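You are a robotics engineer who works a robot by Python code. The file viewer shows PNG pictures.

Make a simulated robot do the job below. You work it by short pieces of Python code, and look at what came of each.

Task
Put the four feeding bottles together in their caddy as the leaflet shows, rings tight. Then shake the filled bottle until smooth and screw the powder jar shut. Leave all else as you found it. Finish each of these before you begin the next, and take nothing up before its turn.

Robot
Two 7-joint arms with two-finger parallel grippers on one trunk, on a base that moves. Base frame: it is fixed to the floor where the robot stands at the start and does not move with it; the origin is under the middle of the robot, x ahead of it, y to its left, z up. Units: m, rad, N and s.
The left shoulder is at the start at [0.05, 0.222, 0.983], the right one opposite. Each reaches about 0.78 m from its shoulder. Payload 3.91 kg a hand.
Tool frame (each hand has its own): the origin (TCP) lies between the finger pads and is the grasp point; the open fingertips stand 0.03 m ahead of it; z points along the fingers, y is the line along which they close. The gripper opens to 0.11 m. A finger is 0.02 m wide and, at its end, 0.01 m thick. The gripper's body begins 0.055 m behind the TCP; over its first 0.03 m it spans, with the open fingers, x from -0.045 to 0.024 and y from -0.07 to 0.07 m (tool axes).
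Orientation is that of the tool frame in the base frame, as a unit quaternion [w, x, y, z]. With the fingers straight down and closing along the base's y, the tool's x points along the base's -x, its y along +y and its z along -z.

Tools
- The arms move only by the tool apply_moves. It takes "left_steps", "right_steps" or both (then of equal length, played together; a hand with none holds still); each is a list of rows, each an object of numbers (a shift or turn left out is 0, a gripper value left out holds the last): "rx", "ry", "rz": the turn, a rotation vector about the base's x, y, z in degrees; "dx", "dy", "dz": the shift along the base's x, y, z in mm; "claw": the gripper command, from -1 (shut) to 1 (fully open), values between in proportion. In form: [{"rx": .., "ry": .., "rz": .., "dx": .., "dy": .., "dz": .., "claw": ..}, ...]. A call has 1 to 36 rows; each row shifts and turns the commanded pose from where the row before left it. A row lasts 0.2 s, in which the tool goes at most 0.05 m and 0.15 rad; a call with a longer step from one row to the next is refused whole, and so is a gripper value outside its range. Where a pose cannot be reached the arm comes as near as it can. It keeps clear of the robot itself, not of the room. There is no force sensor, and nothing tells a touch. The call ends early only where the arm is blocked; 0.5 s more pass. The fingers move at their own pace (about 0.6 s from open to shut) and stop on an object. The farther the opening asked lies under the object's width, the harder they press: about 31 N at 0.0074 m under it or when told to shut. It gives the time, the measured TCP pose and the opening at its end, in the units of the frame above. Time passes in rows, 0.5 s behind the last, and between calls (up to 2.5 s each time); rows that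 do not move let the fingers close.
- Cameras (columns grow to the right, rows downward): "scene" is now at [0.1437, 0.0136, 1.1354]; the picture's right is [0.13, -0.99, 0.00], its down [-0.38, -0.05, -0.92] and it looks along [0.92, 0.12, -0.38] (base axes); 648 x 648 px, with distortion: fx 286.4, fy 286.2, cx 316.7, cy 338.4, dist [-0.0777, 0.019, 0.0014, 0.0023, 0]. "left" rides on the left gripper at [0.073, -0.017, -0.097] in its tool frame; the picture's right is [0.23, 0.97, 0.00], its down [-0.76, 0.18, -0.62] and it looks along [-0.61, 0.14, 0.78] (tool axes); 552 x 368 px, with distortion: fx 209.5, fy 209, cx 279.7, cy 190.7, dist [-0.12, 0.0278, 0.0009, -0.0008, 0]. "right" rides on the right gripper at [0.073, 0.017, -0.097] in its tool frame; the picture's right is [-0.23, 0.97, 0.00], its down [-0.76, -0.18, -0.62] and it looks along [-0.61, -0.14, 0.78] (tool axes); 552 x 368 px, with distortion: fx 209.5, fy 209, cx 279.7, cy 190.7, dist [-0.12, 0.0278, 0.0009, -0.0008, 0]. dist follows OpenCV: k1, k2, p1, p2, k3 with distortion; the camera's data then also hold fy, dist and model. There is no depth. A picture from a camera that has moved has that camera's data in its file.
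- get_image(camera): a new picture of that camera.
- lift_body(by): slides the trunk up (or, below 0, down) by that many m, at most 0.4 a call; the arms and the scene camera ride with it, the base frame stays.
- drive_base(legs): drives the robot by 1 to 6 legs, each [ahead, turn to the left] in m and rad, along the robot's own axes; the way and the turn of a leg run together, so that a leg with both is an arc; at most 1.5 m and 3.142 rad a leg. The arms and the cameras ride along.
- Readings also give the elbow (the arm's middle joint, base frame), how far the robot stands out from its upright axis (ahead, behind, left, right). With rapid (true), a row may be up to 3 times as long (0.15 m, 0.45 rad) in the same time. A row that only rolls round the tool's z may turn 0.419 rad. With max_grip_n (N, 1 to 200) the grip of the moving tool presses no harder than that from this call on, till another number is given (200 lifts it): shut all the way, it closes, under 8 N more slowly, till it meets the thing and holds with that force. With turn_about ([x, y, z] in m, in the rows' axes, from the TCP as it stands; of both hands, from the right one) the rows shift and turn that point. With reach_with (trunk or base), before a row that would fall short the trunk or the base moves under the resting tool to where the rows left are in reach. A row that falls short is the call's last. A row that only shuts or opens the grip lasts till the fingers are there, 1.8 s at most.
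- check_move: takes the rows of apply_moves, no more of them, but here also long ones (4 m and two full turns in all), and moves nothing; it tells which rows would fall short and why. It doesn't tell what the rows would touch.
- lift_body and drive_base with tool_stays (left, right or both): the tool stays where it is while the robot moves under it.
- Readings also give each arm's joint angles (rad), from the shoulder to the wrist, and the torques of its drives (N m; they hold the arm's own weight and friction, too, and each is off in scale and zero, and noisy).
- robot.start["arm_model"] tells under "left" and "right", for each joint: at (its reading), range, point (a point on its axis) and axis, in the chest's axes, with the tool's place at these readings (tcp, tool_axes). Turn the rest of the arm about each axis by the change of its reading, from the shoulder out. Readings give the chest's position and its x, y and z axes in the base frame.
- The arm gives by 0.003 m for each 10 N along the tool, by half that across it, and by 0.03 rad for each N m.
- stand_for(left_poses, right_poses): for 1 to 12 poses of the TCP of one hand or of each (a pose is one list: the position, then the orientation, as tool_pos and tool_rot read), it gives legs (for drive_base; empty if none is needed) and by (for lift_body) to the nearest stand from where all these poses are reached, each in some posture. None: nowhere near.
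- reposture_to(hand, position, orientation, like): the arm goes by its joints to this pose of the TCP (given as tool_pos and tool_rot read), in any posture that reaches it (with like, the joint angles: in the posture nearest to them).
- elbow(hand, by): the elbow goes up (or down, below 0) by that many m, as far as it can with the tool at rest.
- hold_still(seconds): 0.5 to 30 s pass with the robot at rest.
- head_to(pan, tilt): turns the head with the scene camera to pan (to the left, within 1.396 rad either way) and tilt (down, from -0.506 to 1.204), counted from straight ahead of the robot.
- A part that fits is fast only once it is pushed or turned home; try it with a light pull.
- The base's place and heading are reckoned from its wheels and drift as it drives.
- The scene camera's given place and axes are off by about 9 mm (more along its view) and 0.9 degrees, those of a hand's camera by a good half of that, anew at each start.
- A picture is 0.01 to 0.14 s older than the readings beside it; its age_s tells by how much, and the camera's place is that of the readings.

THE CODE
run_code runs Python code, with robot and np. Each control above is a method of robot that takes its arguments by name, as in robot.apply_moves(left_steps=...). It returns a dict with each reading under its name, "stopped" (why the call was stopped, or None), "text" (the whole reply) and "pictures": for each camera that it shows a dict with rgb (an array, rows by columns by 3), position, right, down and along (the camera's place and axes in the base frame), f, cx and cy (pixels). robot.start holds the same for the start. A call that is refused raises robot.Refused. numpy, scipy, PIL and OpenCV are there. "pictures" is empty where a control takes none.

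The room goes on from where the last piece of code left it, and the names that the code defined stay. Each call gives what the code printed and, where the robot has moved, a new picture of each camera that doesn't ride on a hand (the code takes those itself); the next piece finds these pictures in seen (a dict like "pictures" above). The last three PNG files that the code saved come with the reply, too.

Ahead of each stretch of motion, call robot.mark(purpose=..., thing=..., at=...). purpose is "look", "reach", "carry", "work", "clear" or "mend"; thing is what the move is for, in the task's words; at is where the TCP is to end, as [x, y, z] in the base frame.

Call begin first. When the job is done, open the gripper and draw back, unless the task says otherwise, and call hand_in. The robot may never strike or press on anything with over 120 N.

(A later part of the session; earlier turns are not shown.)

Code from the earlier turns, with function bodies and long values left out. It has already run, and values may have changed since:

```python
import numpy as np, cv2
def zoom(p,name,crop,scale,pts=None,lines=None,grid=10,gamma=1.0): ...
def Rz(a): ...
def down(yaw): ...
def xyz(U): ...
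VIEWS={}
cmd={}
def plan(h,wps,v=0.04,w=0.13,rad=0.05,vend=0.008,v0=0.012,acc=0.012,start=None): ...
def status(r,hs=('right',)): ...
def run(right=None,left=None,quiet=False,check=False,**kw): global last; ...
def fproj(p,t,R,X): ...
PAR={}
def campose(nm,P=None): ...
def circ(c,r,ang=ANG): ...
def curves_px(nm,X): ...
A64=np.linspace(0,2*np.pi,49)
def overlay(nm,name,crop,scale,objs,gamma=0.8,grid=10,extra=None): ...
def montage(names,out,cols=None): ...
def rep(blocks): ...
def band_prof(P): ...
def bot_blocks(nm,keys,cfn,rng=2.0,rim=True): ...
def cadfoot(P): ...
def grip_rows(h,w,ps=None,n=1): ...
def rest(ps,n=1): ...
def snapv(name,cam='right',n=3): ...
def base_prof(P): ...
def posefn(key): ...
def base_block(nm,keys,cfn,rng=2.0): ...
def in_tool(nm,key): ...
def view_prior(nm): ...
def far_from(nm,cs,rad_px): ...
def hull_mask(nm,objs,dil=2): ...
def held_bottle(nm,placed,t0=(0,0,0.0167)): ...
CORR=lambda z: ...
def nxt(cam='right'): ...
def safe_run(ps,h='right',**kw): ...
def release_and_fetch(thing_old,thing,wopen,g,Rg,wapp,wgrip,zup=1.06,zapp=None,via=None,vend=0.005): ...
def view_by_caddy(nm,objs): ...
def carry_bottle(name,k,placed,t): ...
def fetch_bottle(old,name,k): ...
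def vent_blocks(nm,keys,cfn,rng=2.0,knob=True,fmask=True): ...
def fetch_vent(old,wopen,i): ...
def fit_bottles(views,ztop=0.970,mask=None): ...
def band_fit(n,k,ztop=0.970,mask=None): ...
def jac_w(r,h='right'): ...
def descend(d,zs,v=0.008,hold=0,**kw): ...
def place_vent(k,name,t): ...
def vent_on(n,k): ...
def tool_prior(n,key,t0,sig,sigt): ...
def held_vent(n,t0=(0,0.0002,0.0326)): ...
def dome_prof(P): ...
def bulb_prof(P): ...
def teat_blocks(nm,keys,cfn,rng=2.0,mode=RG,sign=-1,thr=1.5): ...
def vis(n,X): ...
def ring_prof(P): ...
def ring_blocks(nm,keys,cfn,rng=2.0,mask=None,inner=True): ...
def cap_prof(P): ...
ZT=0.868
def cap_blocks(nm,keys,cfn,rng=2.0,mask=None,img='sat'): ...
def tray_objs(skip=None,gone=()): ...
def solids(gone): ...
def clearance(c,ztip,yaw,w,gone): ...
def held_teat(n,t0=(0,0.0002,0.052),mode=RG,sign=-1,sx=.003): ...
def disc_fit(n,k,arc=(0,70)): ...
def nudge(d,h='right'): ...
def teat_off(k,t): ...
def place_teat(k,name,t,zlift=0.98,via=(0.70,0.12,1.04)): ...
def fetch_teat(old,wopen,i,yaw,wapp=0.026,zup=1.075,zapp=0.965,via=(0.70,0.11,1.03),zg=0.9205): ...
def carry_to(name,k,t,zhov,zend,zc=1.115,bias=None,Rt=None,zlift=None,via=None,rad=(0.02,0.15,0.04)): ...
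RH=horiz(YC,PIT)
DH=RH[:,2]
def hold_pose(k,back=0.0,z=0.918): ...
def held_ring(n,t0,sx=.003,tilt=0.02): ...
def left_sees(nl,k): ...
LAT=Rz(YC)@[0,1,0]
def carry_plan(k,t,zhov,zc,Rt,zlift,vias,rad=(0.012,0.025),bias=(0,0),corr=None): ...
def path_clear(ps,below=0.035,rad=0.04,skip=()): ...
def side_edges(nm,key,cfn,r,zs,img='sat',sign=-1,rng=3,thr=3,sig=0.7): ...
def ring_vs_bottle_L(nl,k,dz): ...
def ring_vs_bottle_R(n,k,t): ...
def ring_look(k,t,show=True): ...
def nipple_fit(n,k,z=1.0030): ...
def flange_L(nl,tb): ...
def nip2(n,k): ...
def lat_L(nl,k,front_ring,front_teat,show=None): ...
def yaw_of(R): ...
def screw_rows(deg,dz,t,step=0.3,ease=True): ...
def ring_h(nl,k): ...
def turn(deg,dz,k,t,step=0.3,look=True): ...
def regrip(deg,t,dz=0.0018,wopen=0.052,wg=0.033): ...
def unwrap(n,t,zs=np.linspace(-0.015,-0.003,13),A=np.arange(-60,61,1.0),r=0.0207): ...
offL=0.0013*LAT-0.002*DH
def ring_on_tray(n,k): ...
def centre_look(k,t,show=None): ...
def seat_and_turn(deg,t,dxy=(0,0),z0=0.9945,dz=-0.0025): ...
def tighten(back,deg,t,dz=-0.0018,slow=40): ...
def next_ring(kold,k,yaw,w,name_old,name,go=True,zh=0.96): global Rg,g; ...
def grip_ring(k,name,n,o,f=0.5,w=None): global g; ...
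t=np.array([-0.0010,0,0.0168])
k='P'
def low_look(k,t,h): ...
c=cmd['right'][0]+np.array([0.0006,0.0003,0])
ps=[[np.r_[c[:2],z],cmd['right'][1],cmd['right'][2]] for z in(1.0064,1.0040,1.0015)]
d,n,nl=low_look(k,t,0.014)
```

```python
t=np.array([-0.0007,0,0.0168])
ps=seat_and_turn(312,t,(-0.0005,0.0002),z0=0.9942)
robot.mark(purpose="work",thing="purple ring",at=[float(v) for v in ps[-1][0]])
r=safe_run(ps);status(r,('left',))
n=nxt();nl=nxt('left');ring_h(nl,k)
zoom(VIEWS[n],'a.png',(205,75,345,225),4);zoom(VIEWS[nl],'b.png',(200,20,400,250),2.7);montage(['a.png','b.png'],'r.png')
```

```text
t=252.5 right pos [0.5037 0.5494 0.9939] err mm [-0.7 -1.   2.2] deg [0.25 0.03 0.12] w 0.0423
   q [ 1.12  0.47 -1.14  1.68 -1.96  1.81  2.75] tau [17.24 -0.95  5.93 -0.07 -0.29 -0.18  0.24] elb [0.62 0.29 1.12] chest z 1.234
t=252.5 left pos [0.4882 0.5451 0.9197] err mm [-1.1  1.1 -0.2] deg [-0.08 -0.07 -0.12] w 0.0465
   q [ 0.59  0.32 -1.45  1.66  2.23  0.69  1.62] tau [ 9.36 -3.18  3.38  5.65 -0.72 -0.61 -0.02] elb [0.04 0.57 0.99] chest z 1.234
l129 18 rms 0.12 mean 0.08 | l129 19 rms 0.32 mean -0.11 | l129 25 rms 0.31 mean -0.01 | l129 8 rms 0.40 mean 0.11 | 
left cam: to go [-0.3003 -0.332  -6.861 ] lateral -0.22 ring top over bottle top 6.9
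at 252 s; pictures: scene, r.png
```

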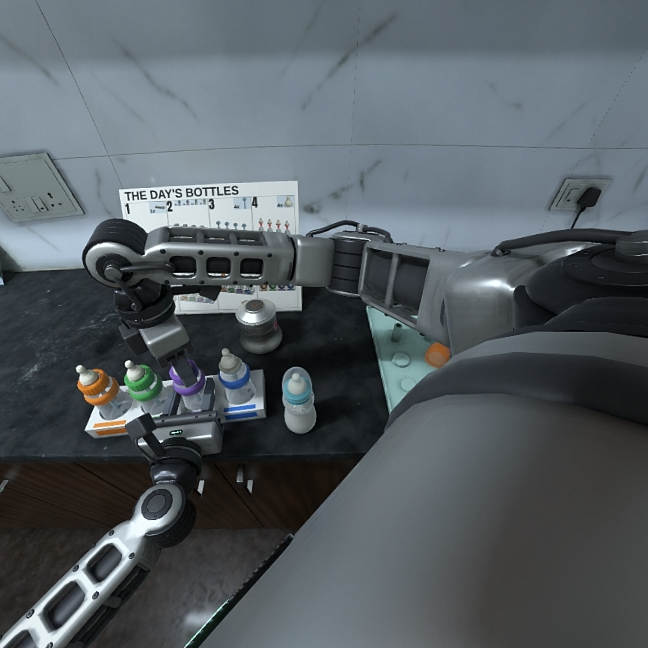

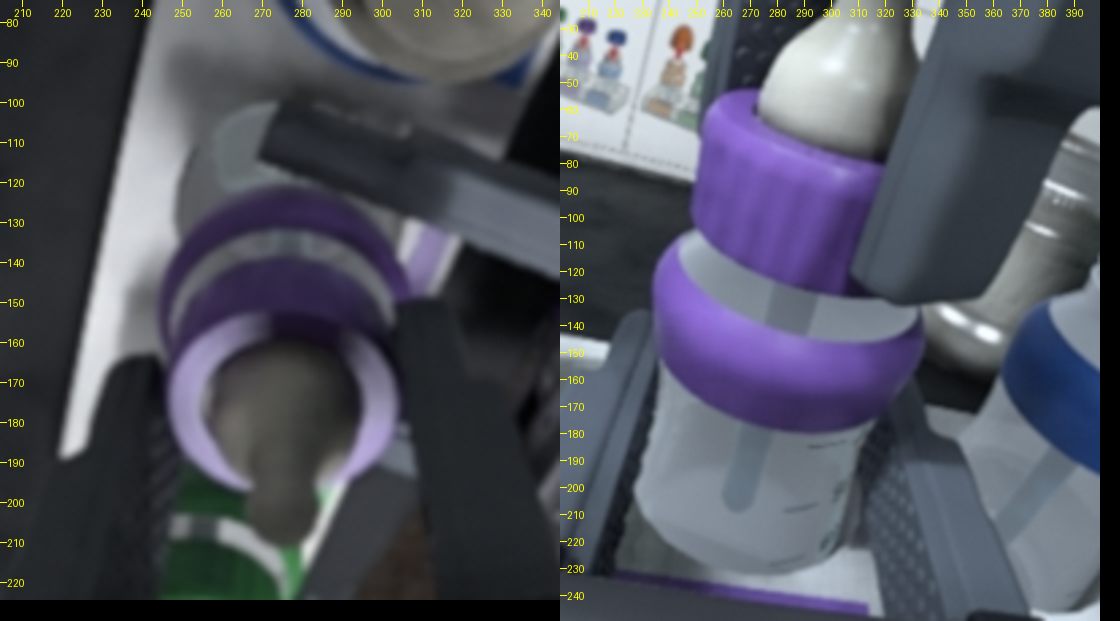

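```python
nl0=nl
ps=tighten(195,162,t);print(len(ps))
r=safe_run(ps);status(r,('left',))
n=nxt();nl=nxt('left');ring_h(nl,k)
zoom(VIEWS[n],'a.png',(205,75,345,225),4);zoom(VIEWS[nl],'b.png',(200,20,400,250),2.7);zoom(VIEWS[nl0],'c.png',(200,20,400,250),2.7);montage(['a.png','c.png','b.png'],'r.png')
```

```text
23
t=257.9 right pos [0.5033 0.5488 0.9907] err mm [-1.3 -1.9 -1. ] deg [-0.14 -0.34  2.07] w 0.0419
   q [ 1.17  0.48 -1.21  1.68 -1.92  1.77  2.16] tau [16.89 -1.3   6.83 -0.08 -0.15 -0.49  1.63] elb [0.62 0.29 1.13] chest z 1.234
t=257.9 left pos [0.4871 0.5439 0.9209] err mm [-2.2 -0.1  1. ] deg [-0.32 -0.29 -1.92] w 0.0465
   q [ 0.59  0.34 -1.46  1.67  2.22  0.66  1.64] tau [ 9.68 -3.01  3.37  4.81 -0.66  0.04  0.01] elb [0.04 0.58 0.99] chest z 1.234
l131 19 rms 0.19 mean 0.10 | l131 20 rms 0.31 mean -0.08 | l131 38 rms 0.20 mean -0.07 | l131 16 rms 0.70 mean -0.11 | 
left cam: to go [-1.3399 -0.7289 -5.1294] lateral -0.25 ring top over bottle top 5.1
at 258 s; pictures: scene, r.png
```

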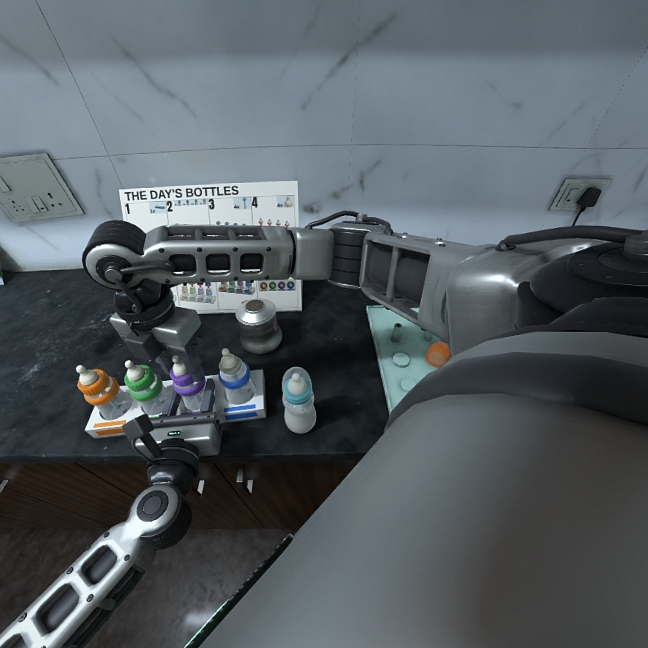

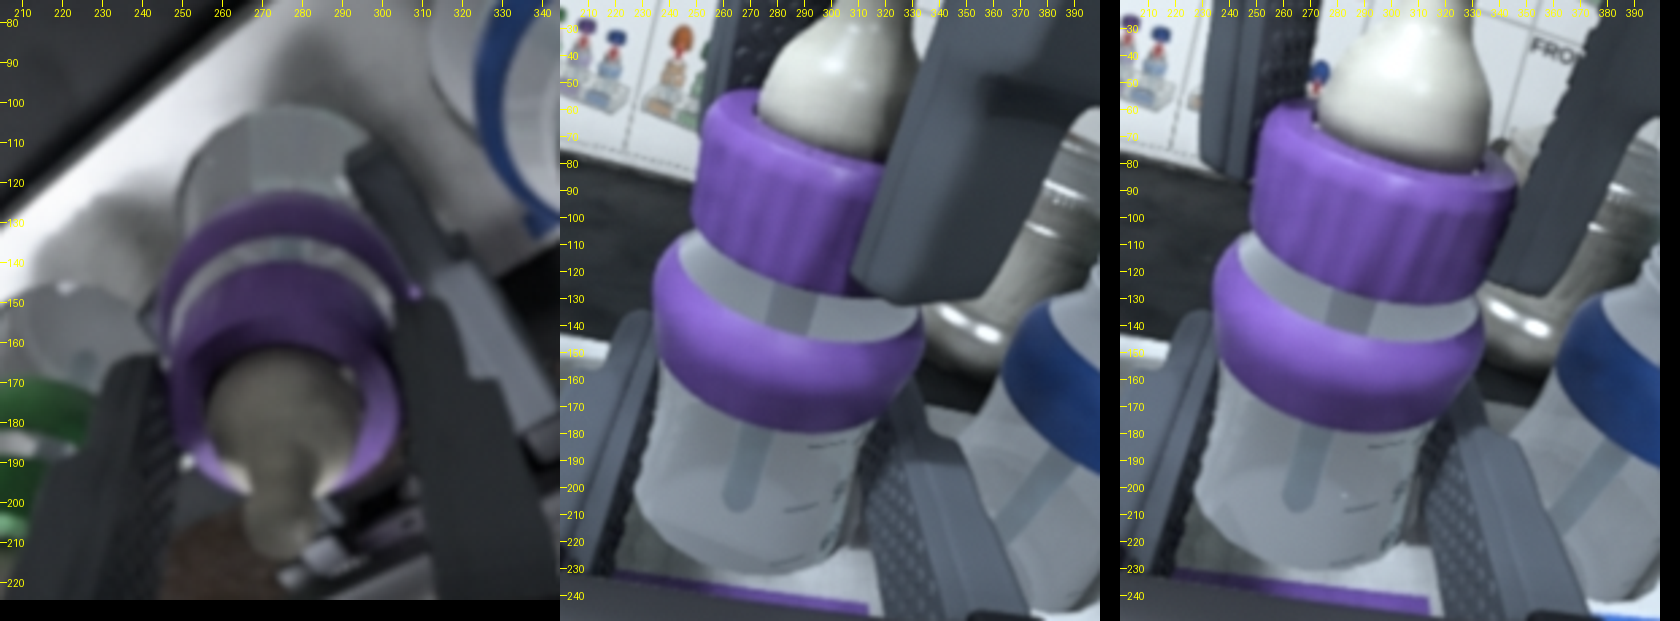

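```python
X=np.array([[0.508,0.359,0.94]])
L=[]
for nm,p in VIEWS.items():
    try: tt,R=campose(nm)
    except Exception as e: continue
    Xc=(X[0]-tt)@R
    if Xc[2]<0.05 or np.hypot(*Xc[:2])>1.3*Xc[2]: continue
    uv=fproj(p,tt,R,X)[0];h,w=p['rgb'].shape[:2]
    if 10<uv[0]<w-10 and 10<uv[1]<(h-10 if p['cam']=='scene' else 235): L.append((nm,p['stance'],uv.round(),round(np.linalg.norm(X[0]-tt),2),tt.round(2)))
for l in L: print(l)
print(PAR['fillT'],[k for k in PAR if 'fill' in k])
```

```text
('s0', '0', array([126., 346.]), np.float64(0.54), array([0.14, 0.01, 1.12]))
('sA', '0', array([339., 288.]), np.float64(0.53), array([0.11, 0.06, 1.11]))
('sB', '0', array([240., 333.]), np.float64(0.62), array([0.12, 0.03, 1.3 ]))
('sC', '0', array([100., 198.]), np.float64(0.64), array([ 0.09, -0.  ,  1.26]))
('sD', 'D', array([296., 378.]), np.float64(0.43), array([0.27, 0.28, 1.29]))
('lB', '0', array([283., 171.]), np.float64(0.47), array([0.26, 0.3 , 1.33]))
('rB', '0', array([455.,  99.]), np.float64(0.57), array([0.32, 0.03, 1.36]))
('rD', 'D', array([142.,  60.]), np.float64(0.5), array([0.31, 0.52, 1.37]))
('r1', 'D', array([137.,  68.]), np.float64(0.31), array([0.46, 0.52, 1.21]))
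('s1', 'D', array([298., 396.]), np.float64(0.47), array([0.27, 0.28, 1.34]))
('s2', 'D', array([298., 395.]), np.float64(0.47), array([0.27, 0.28, 1.33]))
('s3', 'D', array([298., 394.]), np.float64(0.46), array([0.27, 0.28, 1.33]))
('s5', 'D', array([298., 396.]), np.float64(0.47), array([0.27, 0.28, 1.34]))
('s6', 'D', array([298., 396.]), np.float64(0.47), array([0.27, 0.28, 1.34]))
('r11', 'D', array([ 91., 124.]), np.float64(0.28), array([0.42, 0.54, 1.13]))
('r12', 'D', array([ 60., 143.]), np.float64(0.25), array([0.42, 0.54, 1.09]))
('r14', 'D', array([154., 105.]), np.float64(0.23), array([0.44, 0.47, 1.13]))
('r15', 'D', array([127., 119.]), np.float64(0.2), array([0.45, 0.47, 1.09]))
('s17', 'D', array([298., 393.]), np.float64(0.46), array([0.27, 0.28, 1.33]))
('s20', 'D', array([298., 396.]), np.float64(0.47), array([0.27, 0.28, 1.34]))
('s23', 'D', array([298., 394.]), np.float64(0.46), array([0.27, 0.28, 1.33]))
('r27', 'D', array([ 92., 125.]), np.float64(0.28), array([0.42, 0.54, 1.13]))
('r28', 'D', array([ 76., 135.]), np.float64(0.26), array([0.42, 0.54, 1.11]))
('r30', 'D', array([153., 105.]), np.float64(0.23), array([0.44, 0.47, 1.13]))
('r31', 'D', array([139., 110.]), np.float64(0.21), array([0.45, 0.47, 1.11]))
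('s35', 'D', array([298., 397.]), np.float64(0.47), array([0.27, 0.28, 1.34]))
('s39', 'D', array([298., 395.]), np.float64(0.47), array([0.27, 0.28, 1.33]))
('r40', 'D', array([ 54., 141.]), np.float64(0.34), array([0.39, 0.61, 1.14]))
('r43', 'D', array([ 98., 122.]), np.float64(0.29), array([0.42, 0.54, 1.14]))
('r44', 'D', array([ 91., 126.]), np.float64(0.28), array([0.42, 0.54, 1.13]))
('r45', 'D', array([ 90., 126.]), np.float64(0.28), array([0.42, 0.54, 1.13]))
('r46', 'D', array([ 90., 125.]), np.float64(0.28), array([0.42, 0.54, 1.13]))
('r48', 'D', array([159., 102.]), np.float64(0.24), array([0.44, 0.47, 1.14]))
('r49', 'D', array([151., 104.]), np.float64(0.23), array([0.45, 0.47, 1.13]))
('r50', 'D', array([150., 106.]), np.float64(0.23), array([0.44, 0.47, 1.13]))
('s52', 'D', array([298., 397.]), np.float64(0.47), array([0.27, 0.28, 1.34]))
('r82', 'D', array([511., 235.]), np.float64(0.41), array([0.53, 0.73, 1.1 ]))
[0.5068 0.3598 0.9955] ['fillT']
at 258 s; pictures: none, as the robot has not moved
```

```python
def ov(nm,name,c,circs,size=500,pad=12,gamma=0.8):
    U=np.vstack([curves_px(nm,circ(np.array(c)+[0,0,z],r,A64)[0]) for r,z in circs]);lo=np.maximum(U.min(0)-pad,0).astype(int);hi=(U.max(0)+pad).astype(int)
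    overlay(nm,name,(lo[0],lo[1],hi[0],hi[1]),size/max(hi-lo),[(c,circs)],gamma=gamma,grid=20)
c=[0.5068,0.3598,0.8655];cs=[(0.027,0.003),(0.028,0.085),(0.003,0.143)]
for i,nm in enumerate(['r15','r12','sD','s52','lB','r31']): ov(nm,f'a{i}.png',c,cs,600)
montage([f'a{i}.png' for i in range(6)],'r.png',3)
print(PAR['sh_bot'],band_prof(PAR),cap_prof(PAR),PAR['sh_ring'])
```

```text
[ 0.97    0.0188  0.0223 -0.0171  0.0263 -0.0209  0.0242 -0.0343] [[ 0.0223 -0.0171]
 [ 0.0235 -0.0173]
 [ 0.0246 -0.0178]
 [ 0.0255 -0.0186]
 [ 0.0261 -0.0197]
 [ 0.0263 -0.0209]
 [ 0.0262 -0.0236]
 [ 0.0259 -0.0262]
 [ 0.0254 -0.0289]
 [ 0.0248 -0.0316]
 [ 0.0242 -0.0343]] [[0.023  0.    ]
 [0.0234 0.0091]
 [0.0223 0.0183]
 [0.0207 0.0274]
 [0.0171 0.0347]
 [0.0137 0.0402]
 [0.0111 0.0438]
 [0.003  0.0457]] [ 0.8853  0.0141  0.0203 -0.0007  0.0206 -0.017 ]
at 258 s; pictures: r.png
```

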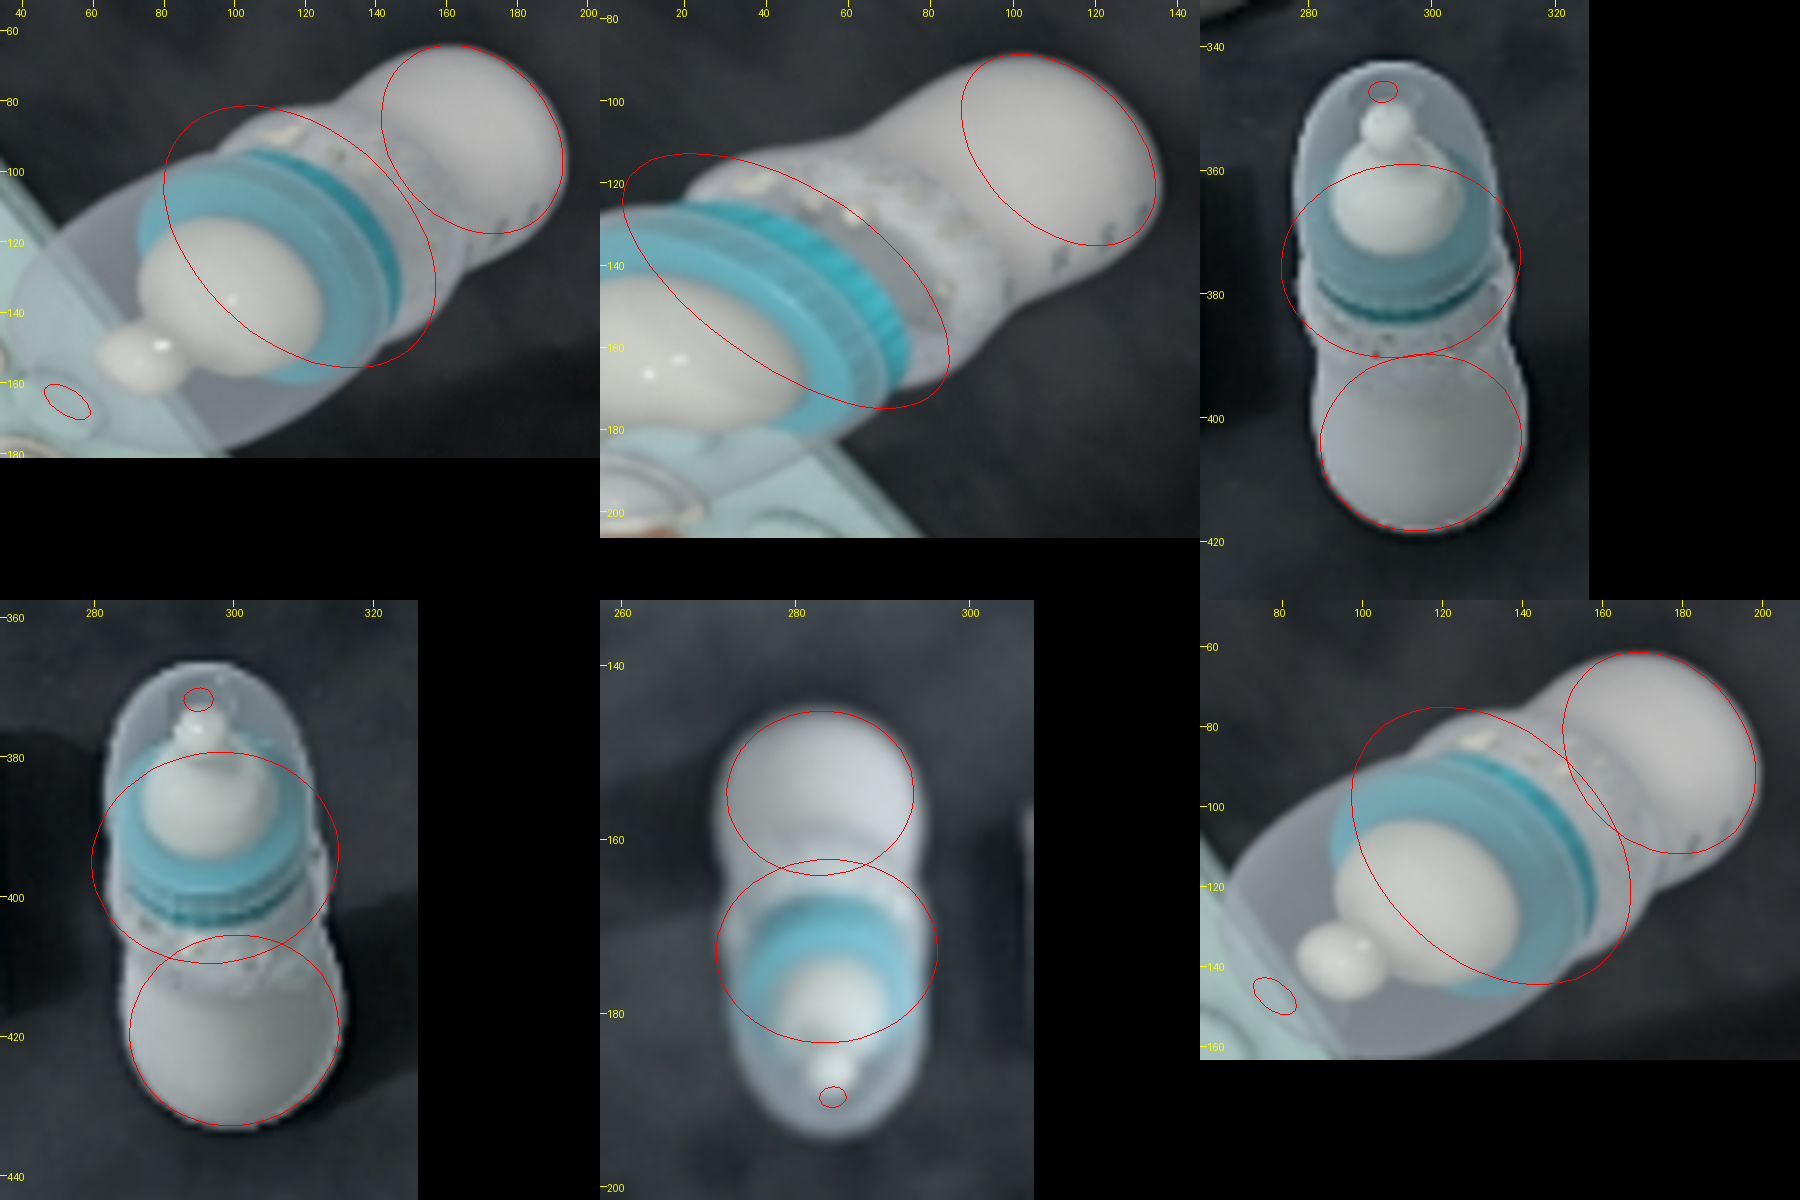

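```python
RH0,DH0=RH.copy(),DH.copy();hpP=hold_pose('P',0.05)+offL
RH=Rz(np.radians(-5))@RH0;DH=Rz(np.radians(-5))@DH0
k='B';yaw=-75;w=0.051
Rg=down(np.radians(yaw));g=np.r_[PAR['RB'],0.9025];c=cmd['right'][0]
y0=np.degrees(yaw_of(cmd['right'][1]));y0=y0-360 if y0>90 else y0
psR=grip_rows('right',0.054);Y=lambda f:down(np.radians(y0+(yaw-y0)*f))
psR=psR+plan('right',[(np.r_[c[:2],1.075],None,0.054),(CORR(1.075),Y(0.5),w),(xyz([0.72,0.11,0.99]),Y(0.8),w),(np.r_[g[:2],0.957],Rg,w)],v=0.045,rad=[0.025,0.15,0.1],start=psR[-1])
l0=[[cmd['left'][0],cmd['left'][1],0.036],[cmd['left'][0],cmd['left'][1],0.061]]
psL=l0+plan('left',[(hpP,RH0,0.061),(hold_pose('B',0.05)+offL,RH,0.061)],v=0.025,rad=[0.008],start=l0[-1])
def body_clear(ps,c=(0.5068,0.3598),r=0.028):
    out=[]
    for p,R,w in ps:
        q=R.T@(np.r_[c,p[2]]-p);out.append(round(1000*min(np.hypot(max(q[2]+0.055,0),max(abs(q[1])-0.07,0))-r,np.hypot(max(q[2]-0.03,0),max(abs(q[1])-w/2-0.018,0))-r)))
    return out
print(len(psR),len(psL),path_clear(psR,below=0.03,skip=('BP',)),body_clear(psL+[[hold_pose('B')+offL,RH,0.061]]))
r=run(right=psR,left=psL+plan('left',[(hold_pose('B')+offL,RH,0.061)],v=0.025,start=psL[-1]),check=True)
```

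```text
24 9 {'BG': 10, 'CO': 12, 'CP': 12, 'CB': 12, 'Q2': 15} [83, 83, 84, 90, 92, 72, 52, 39, 32, 15]
24 rows: every row is in reach
at 258 s; pictures: scene
```

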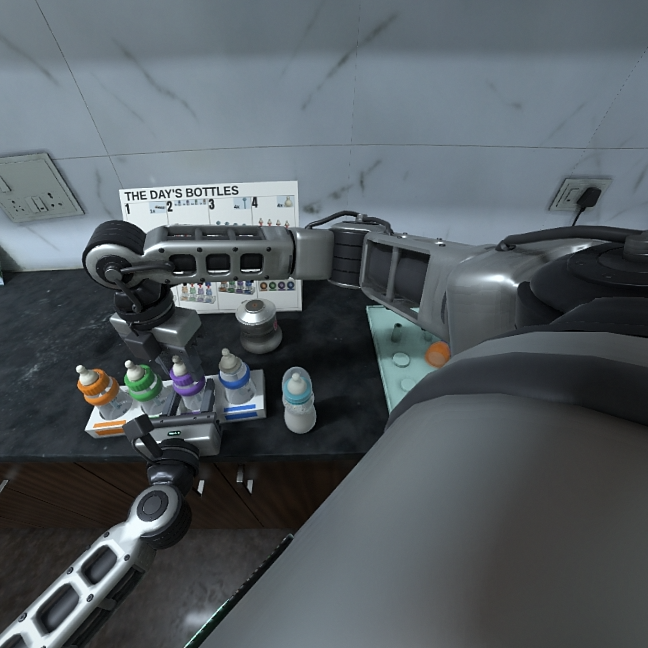

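```python
robot.mark(purpose="clear",thing="purple ring and bottle",at=[float(c[0]),float(c[1]),1.075])
r=run(right=psR[:1]*2,left=psL[:2],quiet=True)
robot.mark(purpose="reach",thing="blue ring",at=[float(v) for v in g])
r=run(right=psR[1:],left=psL[2:])
n=nxt();nl=nxt('left');a,B2=left_sees(nl,k)
o,Bk=ring_on_tray(n,'B')
overlay(n,'a.png',(176,60,376,260),4,[(np.r_[PAR['R'+k],0.8853],[(0.0208,0),(0.0208,-0.017)])]+[(np.r_[PAR['C'+j],ZT],[(0.023,0),(0.0207,0.0274),(0.0111,0.0438)]) for j in 'OBPG'])
zoom(VIEWS[nl],'b.png',(120,0,552,368),1.9);montage(['a.png','b.png'],'r.png')
```

```text
t=263.8 right pos [0.7251 0.0744 0.9557] err mm [-0.8 -1.9 -1.3] deg [-0.2   0.3   0.21] w 0.0506
   q [ 1.11  2.08 -1.63  1.95 -1.52  1.06 -1.01] tau [ 3.25  5.26  6.7  -1.37 -0.04  0.2   0.16] elb [ 0.54 -0.1   1.28] chest z 1.2335
t=263.8 left pos [0.4672 0.462  0.9257] err mm [ 0.2  0.1 -0.2] deg [ 0.01  0.07 -0.12] w 0.0614
   q [ 0.5   0.31 -1.54  1.81  2.2   0.78  1.52] tau [ 7.9  -2.74  3.36  4.98 -0.77 -0.1  -0.01] elb [0.03 0.56 0.98] chest z 1.2335
l133 22 rms 0.46 mean 0.31 | l133 26 rms 1.04 mean -0.31 | 
bottle axis in left tool [-0.001  -0.0001  0.0616] vs map [-3.7658  0.3581]
r132 55 rms 0.16 mean 0.09 | r132 72 rms 0.14 mean 0.03 | 
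ring vs map [ 0.4413 -0.7775 -0.2644] tool seen vs read [-0.1314  0.5712  0.1133]
at 264 s; pictures: scene, r.png
```

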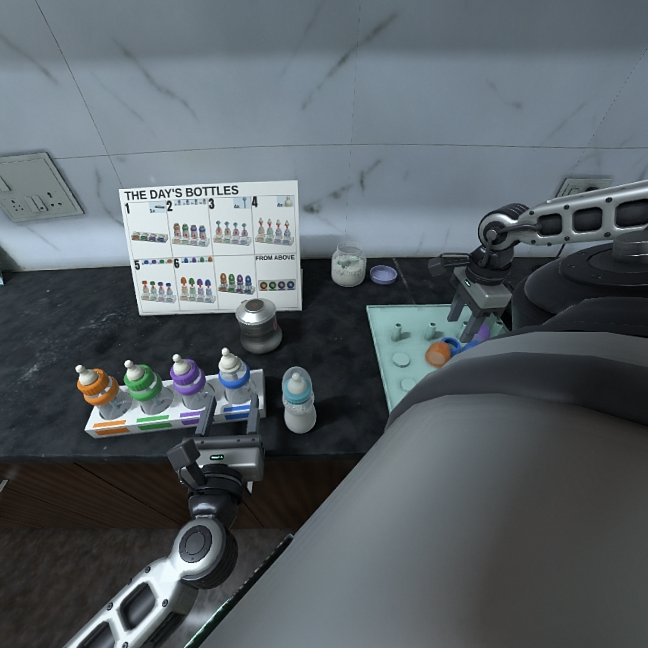

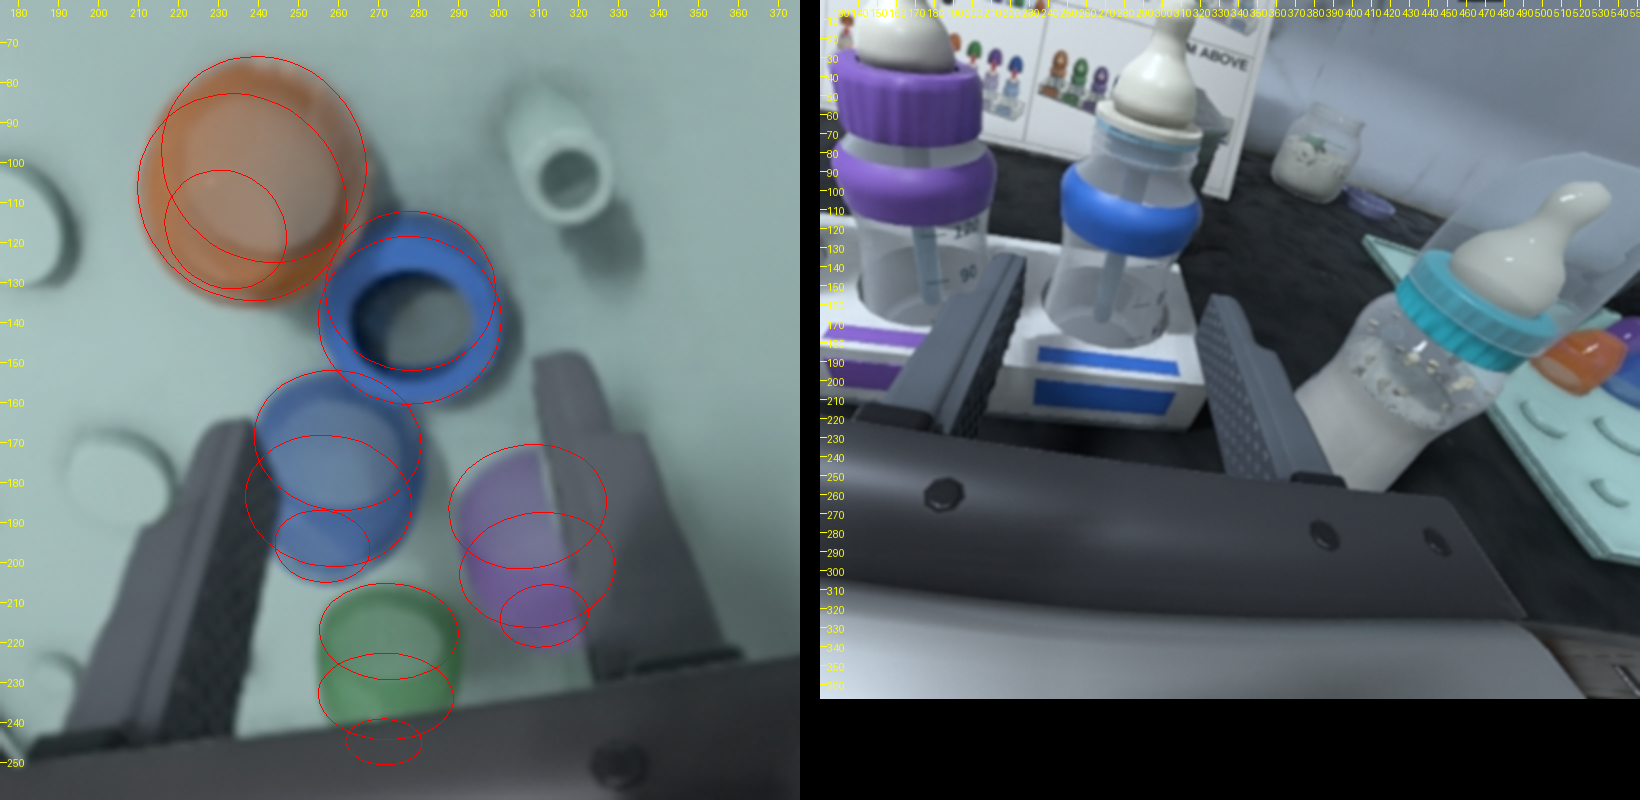

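```python
gone=['RO','RG','RP','RB','T1','T2','T3','T4']
print([clearance(PAR['RB'],0.8725,np.radians(-75),w,gone) for w in(0.0416,0.046,0.051)])
t=grip_ring('B','blue',n,o,f=0.5)
```

```text
[(np.float64(0.0037085240259665114), 'CO'), (np.float64(0.0037085240259665114), 'CO'), (np.float64(0.003711583296257707), 'CO')]
7 rows: every row is in reach
t=265.9 right pos [0.7259 0.0765 0.9002] err mm [-0.7 -0.  -2.3] deg [-0.2   0.3   0.11] w 0.042
   q [ 1.07  1.96 -1.77  1.87 -1.57  0.88 -0.98] tau [ 3.69  5.5   5.88 -1.22 -0.04  0.16  0.11] elb [ 0.57 -0.08  1.28] chest z 1.2326
t=265.9 left pos [0.5153 0.4749 0.9207] err mm [0.1 1.1 0.8] deg [ 0.03 -0.09 -0.12] w 0.0467
   q [ 0.57  0.18 -1.52  1.63  2.24  0.72  1.56] tau [ 8.74 -3.75  3.61  4.7  -0.75 -0.09  0.02] elb [0.07 0.55 0.98] chest z 1.2326
r134 [ 0.726   0.0766  0.8849 -0.0042  0.0036] (array([-0.0005,  0.    ,  0.0153]), array([ 0.0012, -0.0007, -1.    ]))
r134 45 rms 0.40 mean 0.05 | r134 72 rms 0.23 mean -0.02 | 
l135 15 rms 0.22 mean 0.13 | l135 7 rms 0.72 mean 0.14 | 
bottle axis in left tool [-0.0017  0.0002  0.0146] vs map [-0.4615  2.0152]
at 266 s; pictures: scene, r.png
```

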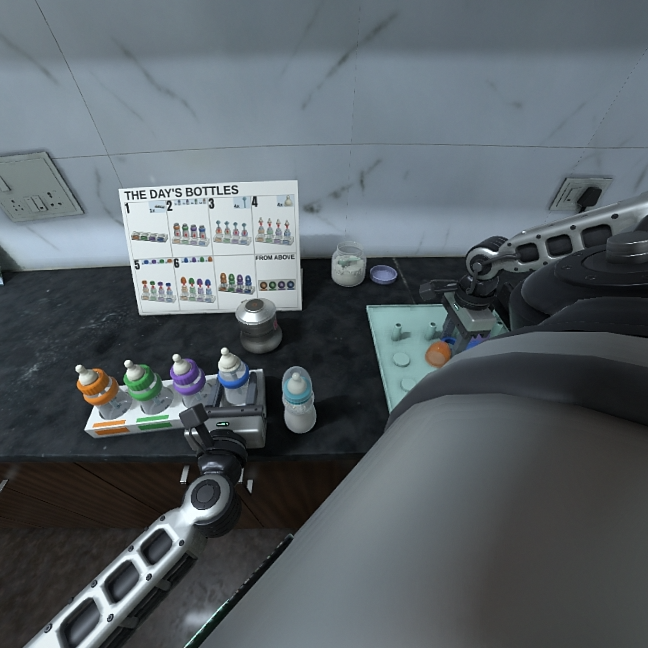

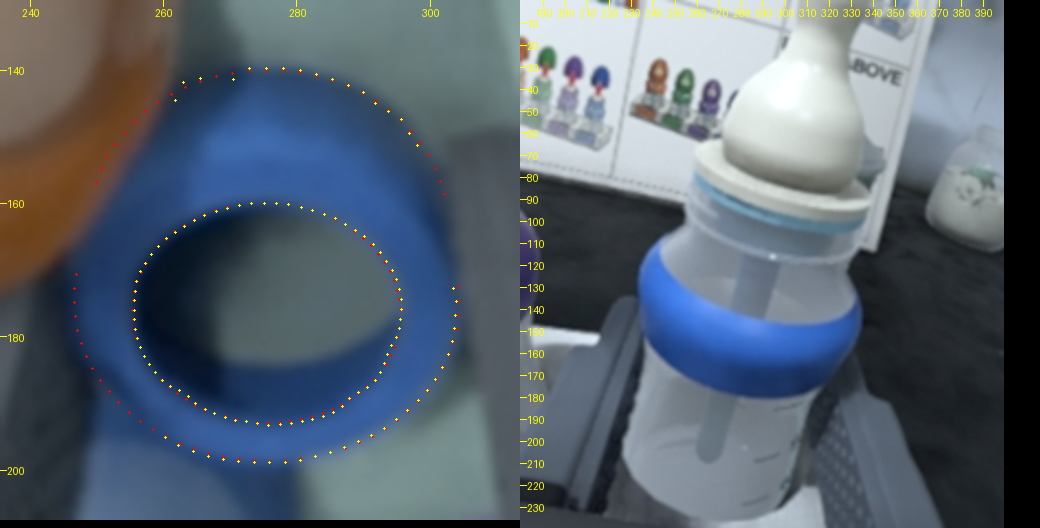

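```python
t=np.array([-0.0007,0,0.0157]);k='B';YS=np.radians(97)
ps=carry_plan(k,t,1.0112,1.08,down(YS),0.968,[(0.715,0.13,0.975)],corr=(0.69,0.27,1.075),bias=np.array([0.0,0.0014]),rad=(0.01,0.022))
print(len(ps),path_clear(ps[3:],skip=('BB','CO','CB','Q2','CP')))
for p in ps[:5]+ps[-7:]: print(p[0],round(np.degrees(yaw_of(p[1]))))
r=run(right=ps,check=True);assert 'every row' in r['text']
robot.mark(purpose="carry",thing="blue ring",at=[float(ps[-1][0][0]),float(ps[-1][0][1]),0.9965])
r=safe_run(ps)
d,e,n,nl=centre_look(k,t,show='fit.png')
```

```text
31 {'Q3': 3, 'BP': 13, 'Q1': 23, 'filled': 38, 'steel': 40}
[0.7266 0.0765 0.9139] -75
[0.7266 0.0765 0.9366] -75
[0.7254 0.0809 0.9671] -75
[0.7209 0.0972 0.9687] -68
[0.7154 0.1171 0.9694] -60
[0.5608 0.4548 1.0782] 84
[0.5456 0.4663 1.0789] 91
[0.537  0.4728 1.0758] 96
[0.5311 0.4773 1.0532] 97
[0.5311 0.4773 1.0325] 97
[0.5311 0.4773 1.0185] 97
[0.5311 0.4773 1.0112] 97
31 rows: every row is in reach
t=272.5 right pos [0.532  0.4773 1.0105] err mm [ 0.9 -0.  -0.7] deg [ 0.17 -0.15  0.13] w 0.042
   q [ 1.33  0.78 -1.37  1.96 -1.73  1.66 -2.71] tau [17.04  1.06  7.39 -0.47  0.    0.13  0.09] elb [0.66 0.22 1.18] chest z 1.2275
r136 57 rms 0.82 mean -0.55 | r136 70 rms 0.27 mean -0.14 | r136 22 rms 0.39 mean -0.26 | r136 25 rms 0.36 mean 0.25 | 
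right cam: in hand [-0.8505 -0.029  15.6502] to go [ -0.5381  -0.879  -24.1763] lat -0.66 bottle [0.5311 0.4779 0.9697]
l137 20 rms 0.28 mean 0.19 | l137 18 rms 0.36 mean -0.17 | l137 38 rms 0.43 mean -0.05 | l137 16 rms 0.26 mean -0.17 | 
left cam: to go [ -1.2686  -0.4675 -22.4702] lateral -0.03 ring top over bottle top 22.5
joint to go [-0.6241 -0.3403]
r136 27 rms 0.29 mean -0.05 | 
teat-ring [-2.1685 -0.3231 10.8829] in tool [  0.014    2.1649 -10.8884]
l137 20 rms 0.28 mean 0.19 | l137 18 rms 0.36 mean -0.17 | l137 38 rms 0.43 mean -0.05 | l137 16 rms 0.26 mean -0.17 | 
left cam: to go [ -1.267   -0.4673 -22.4708] lateral -0.03 ring top over bottle top 22.5
l137 50 rms 0.44 mean 0.01 | l137 10 rms 1.13 mean -0.77 | l137 14 rms 0.54 mean 0.07 | l137 34 rms 0.37 mean 0.05 | 
ring [ 0.155  23.1845 20.897 ] flange [ 0.6706  3.5259 17.4124] gap 2.7 lateral ring->teat 0.52
>>> ring->bottle [-0.62 -0.34] ring->teat [-2.18 -0.2 ]
at 273 s; pictures: scene, r.png, fit.png
```

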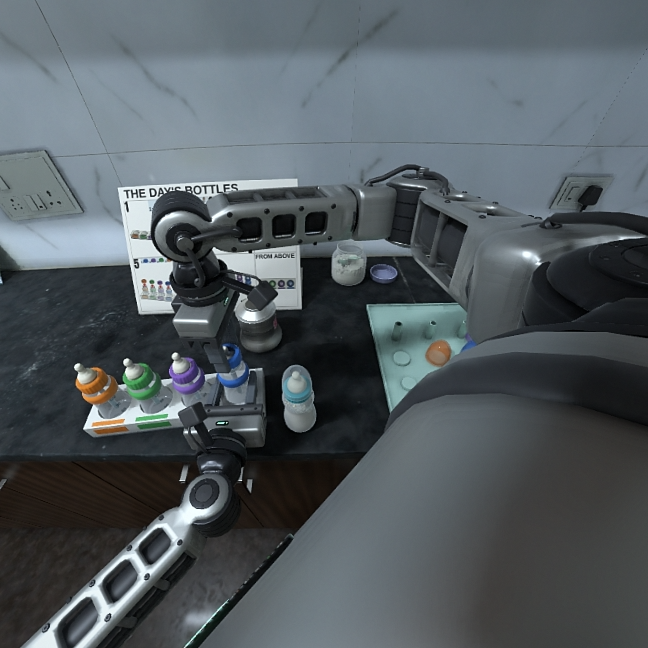

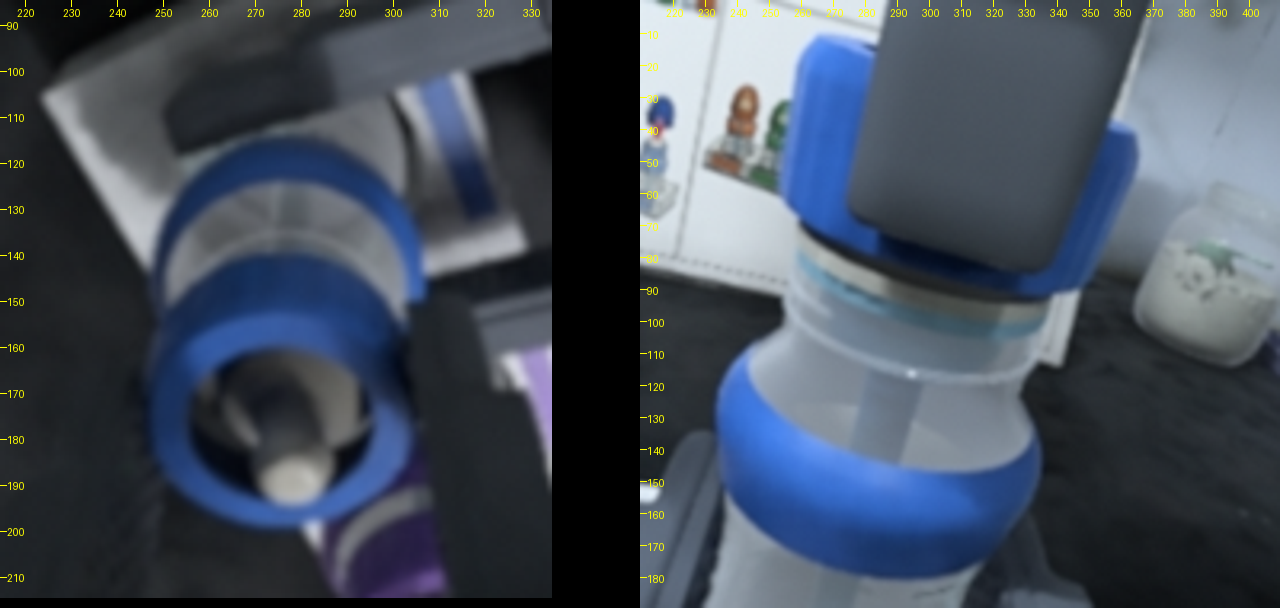

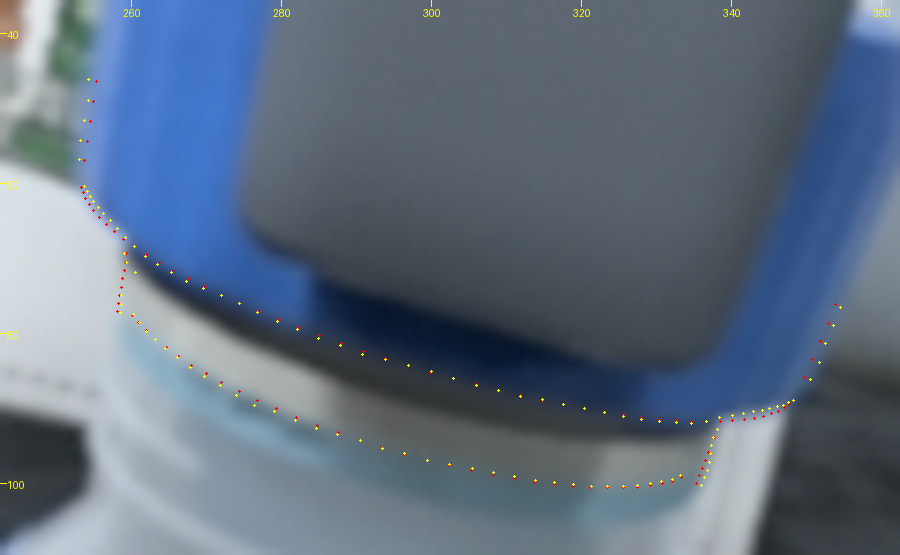

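```python
r=nudge([-0.0017,-0.0002,-0.0008])
d,e,n,nl=centre_look(k,t)
```

```text
t=273.0 right pos [0.5296 0.4756 1.0087] err mm [ 0.2 -1.5 -1.7] deg [ 0.17 -0.15  0.13] w 0.042
   q [ 1.32  0.78 -1.37  1.96 -1.73  1.66 -2.7 ] tau [17.23  0.16  7.18 -0.32 -0.07  0.19  0.15] elb [0.66 0.23 1.18] chest z 1.2275
r138 54 rms 0.81 mean -0.53 | r138 64 rms 0.20 mean -0.12 | r138 21 rms 0.45 mean -0.31 | r138 25 rms 0.41 mean 0.28 | 
right cam: in hand [-0.816  -0.0433 15.6547] to go [  1.3462  -0.617  -22.5084] lat -1.02 bottle [0.531  0.4771 0.9696]
l139 20 rms 0.26 mean 0.17 | l139 18 rms 0.31 mean -0.17 | l139 38 rms 0.43 mean 0.02 | l139 16 rms 0.39 mean -0.26 | 
left cam: to go [  0.6712  -0.0623 -21.6014] lateral -0.28 ring top over bottle top 21.6
joint to go [1.244  0.0226]
r138 21 rms 0.59 mean 0.07 | 
teat-ring [-0.4725 -0.7242 12.7138] in tool [  0.6202   0.5335 -12.7169]
l139 20 rms 0.26 mean 0.17 | l139 18 rms 0.31 mean -0.17 | l139 38 rms 0.43 mean 0.02 | l139 16 rms 0.38 mean -0.26 | 
left cam: to go [  0.6791  -0.0612 -21.6047] lateral -0.28 ring top over bottle top 21.6
l139 50 rms 0.39 mean 0.07 | l139 10 rms 1.55 mean -1.05 | l139 11 rms 0.16 mean 0.00 | l139 34 rms 0.13 mean -0.00 | 
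ring [ 0.3873 22.2549 20.868 ] flange [ 0.6604  3.6848 17.5219] gap 1.6 lateral ring->teat 0.27
>>> ring->bottle [1.24 0.02] ring->teat [-0.57  0.09]
at 273 s; pictures: scene, r.png
```

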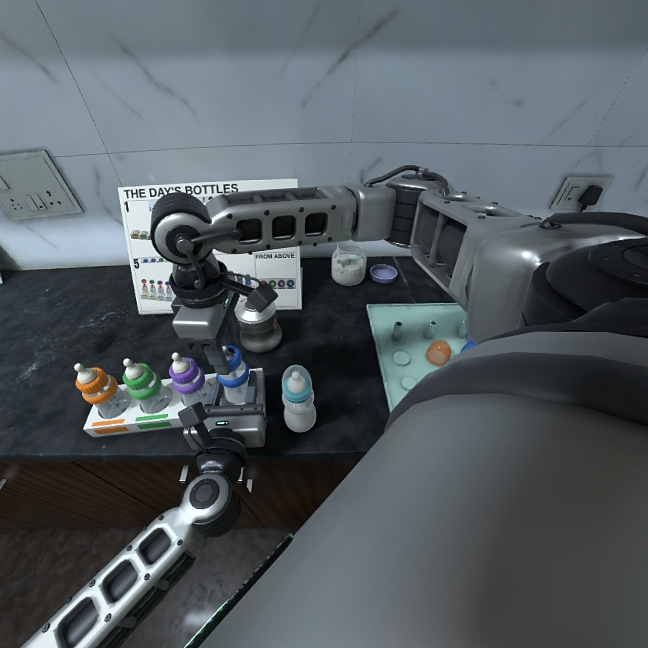

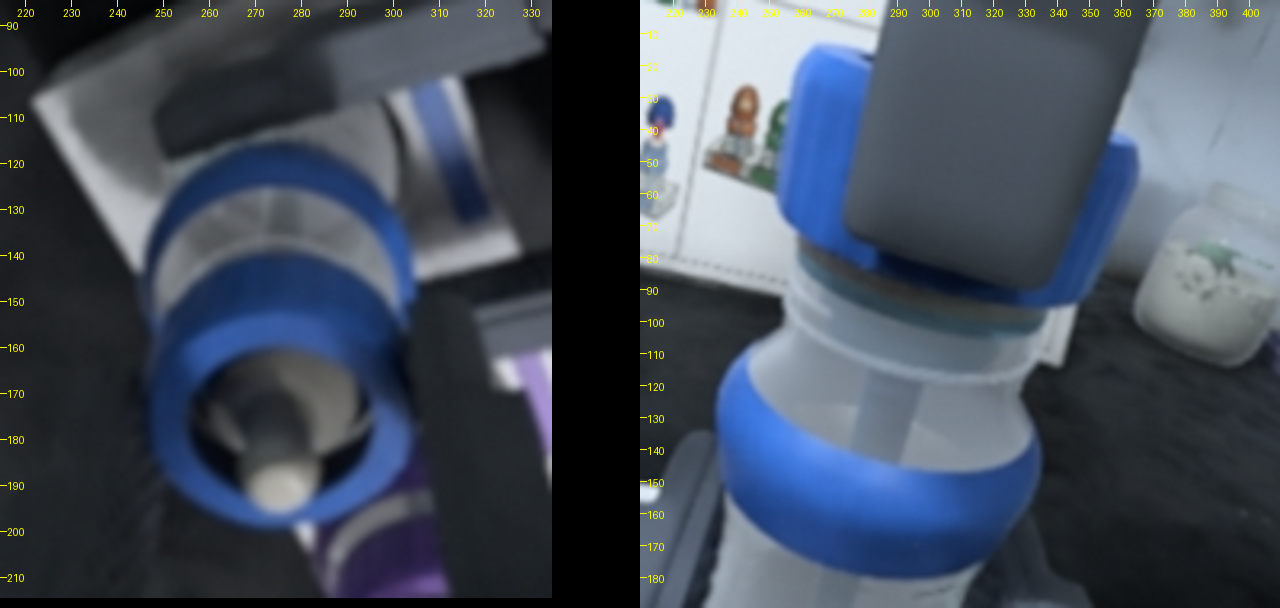

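```python
r=descend(np.array([-0.0003,0.0001]),[cmd['right'][0][2]-0.002,1.0057])
d,n,nl=low_look(k,t,0.019)
```

```text
t=273.7 right pos [0.5283 0.4775 1.0052] err mm [-0.8  0.3 -0.5] deg [ 0.09 -0.08  0.13] w 0.042
   q [ 1.32  0.78 -1.38  1.96 -1.74  1.65 -2.7 ] tau [17.06  0.67  7.09 -0.34 -0.14  0.1   0.12] elb [0.67 0.22 1.17] chest z 1.2275
l141 20 rms 0.27 mean 0.19 | l141 18 rms 0.36 mean -0.19 | l141 35 rms 0.57 mean 0.07 | l141 16 rms 0.38 mean -0.25 | 
left cam: to go [  1.0866   0.1936 -17.5868] lateral -0.17 ring top over bottle top 17.6
r140 52 rms 0.69 mean -0.42 | r140 69 rms 0.22 mean -0.06 | r140 20 rms 0.50 mean -0.34 | r140 24 rms 0.50 mean 0.34 | 
right cam: in hand [-0.7726  0.0335 15.6685] to go [  1.7132  -0.023  -19.079 ] lat -0.58 bottle [0.5305 0.4787 0.97  ]
r140 13 rms 0.06 mean -0.02 | 
teat-ring [ 0.0931  1.2201 15.7683] in tool [ -1.2265  -0.2758 -15.7657]
>>> ring->bottle [1.66 0.39]
at 274 s; pictures: scene, r.png
```

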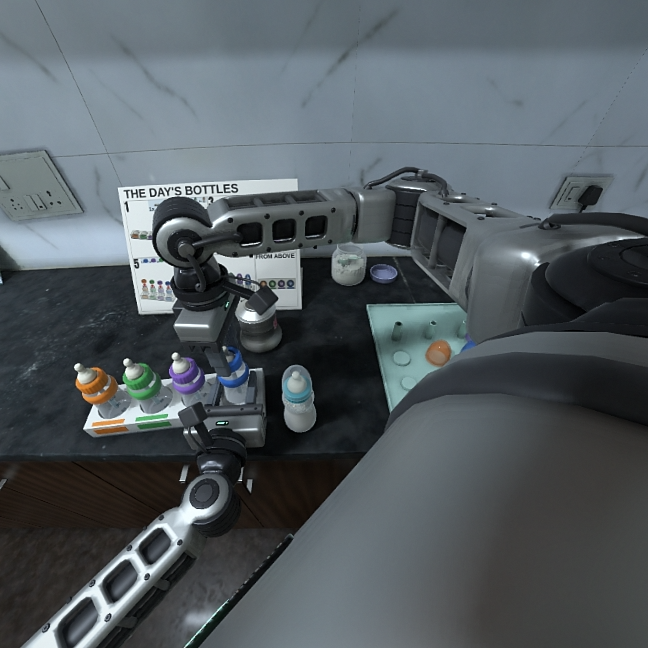

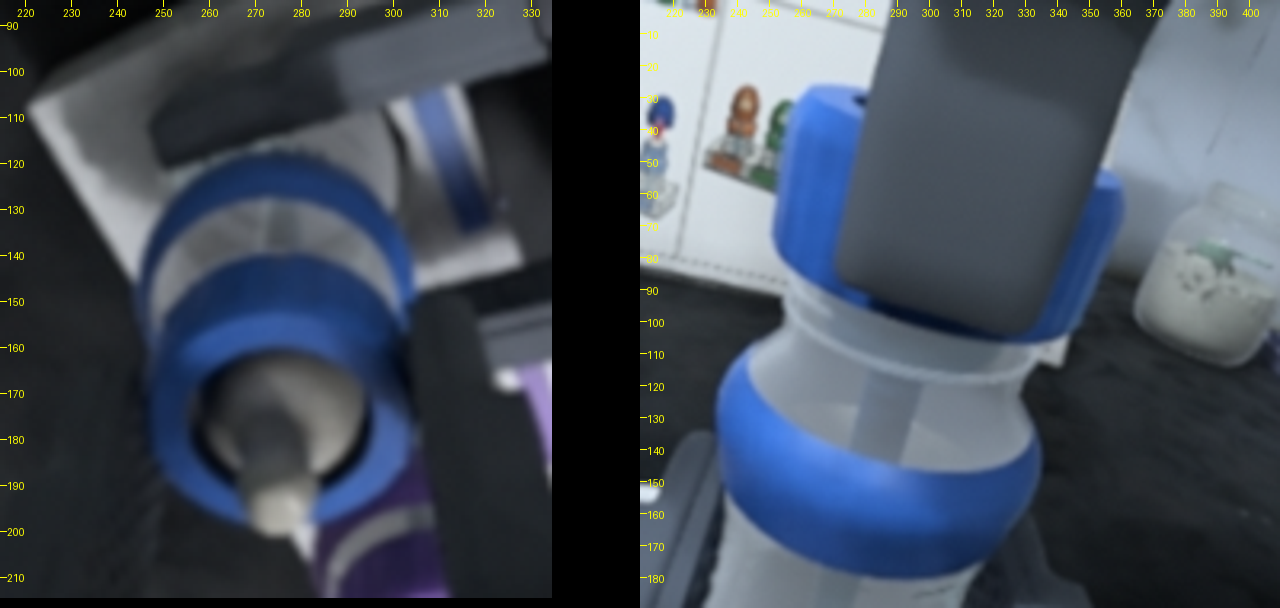

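```python
c=cmd['right'][0]+np.array([0.0012,0.0002,0])
ps=[[np.r_[c[:2],z],cmd['right'][1],cmd['right'][2]] for z in(1.0057,1.0054,1.0030,1.0005)]
r=run(right=ps)
d,n,nl=low_look(k,t,0.014)
```

```text
t=275.0 right pos [0.5294 0.4763 0.999 ] err mm [-0.9 -1.1 -1.5] deg [ 0.1  -0.24  0.13] w 0.042
   q [ 1.31  0.78 -1.39  1.96 -1.75  1.64 -2.7 ] tau [17.14  0.1   7.08 -0.24  0.29  0.06  0.05] elb [0.67 0.22 1.17] chest z 1.2275
l143 20 rms 0.31 mean 0.21 | l143 18 rms 0.37 mean -0.17 | l143 24 rms 0.31 mean 0.13 | l143 16 rms 0.22 mean -0.10 | 
left cam: to go [  0.5333   0.1897 -12.179 ] lateral 0.01 ring top over bottle top 12.2
r142 49 rms 0.71 mean -0.44 | r142 56 rms 0.43 mean 0.00 | r142 20 rms 0.38 mean -0.25 | r142 23 rms 0.38 mean 0.26 | 
right cam: in hand [-0.7256 -0.0637 15.6724] to go [  0.9775  -0.2049 -13.5429] lat -0.51 bottle [0.5305 0.4771 0.9699]
r142 22 rms 0.39 mean -0.11 | 
teat-ring [-0.8607  1.2311 21.3948] in tool [ -1.3702   0.6175 -21.3947]
>>> ring->bottle [0.91 0.32]
at 275 s; pictures: scene, r.png
```

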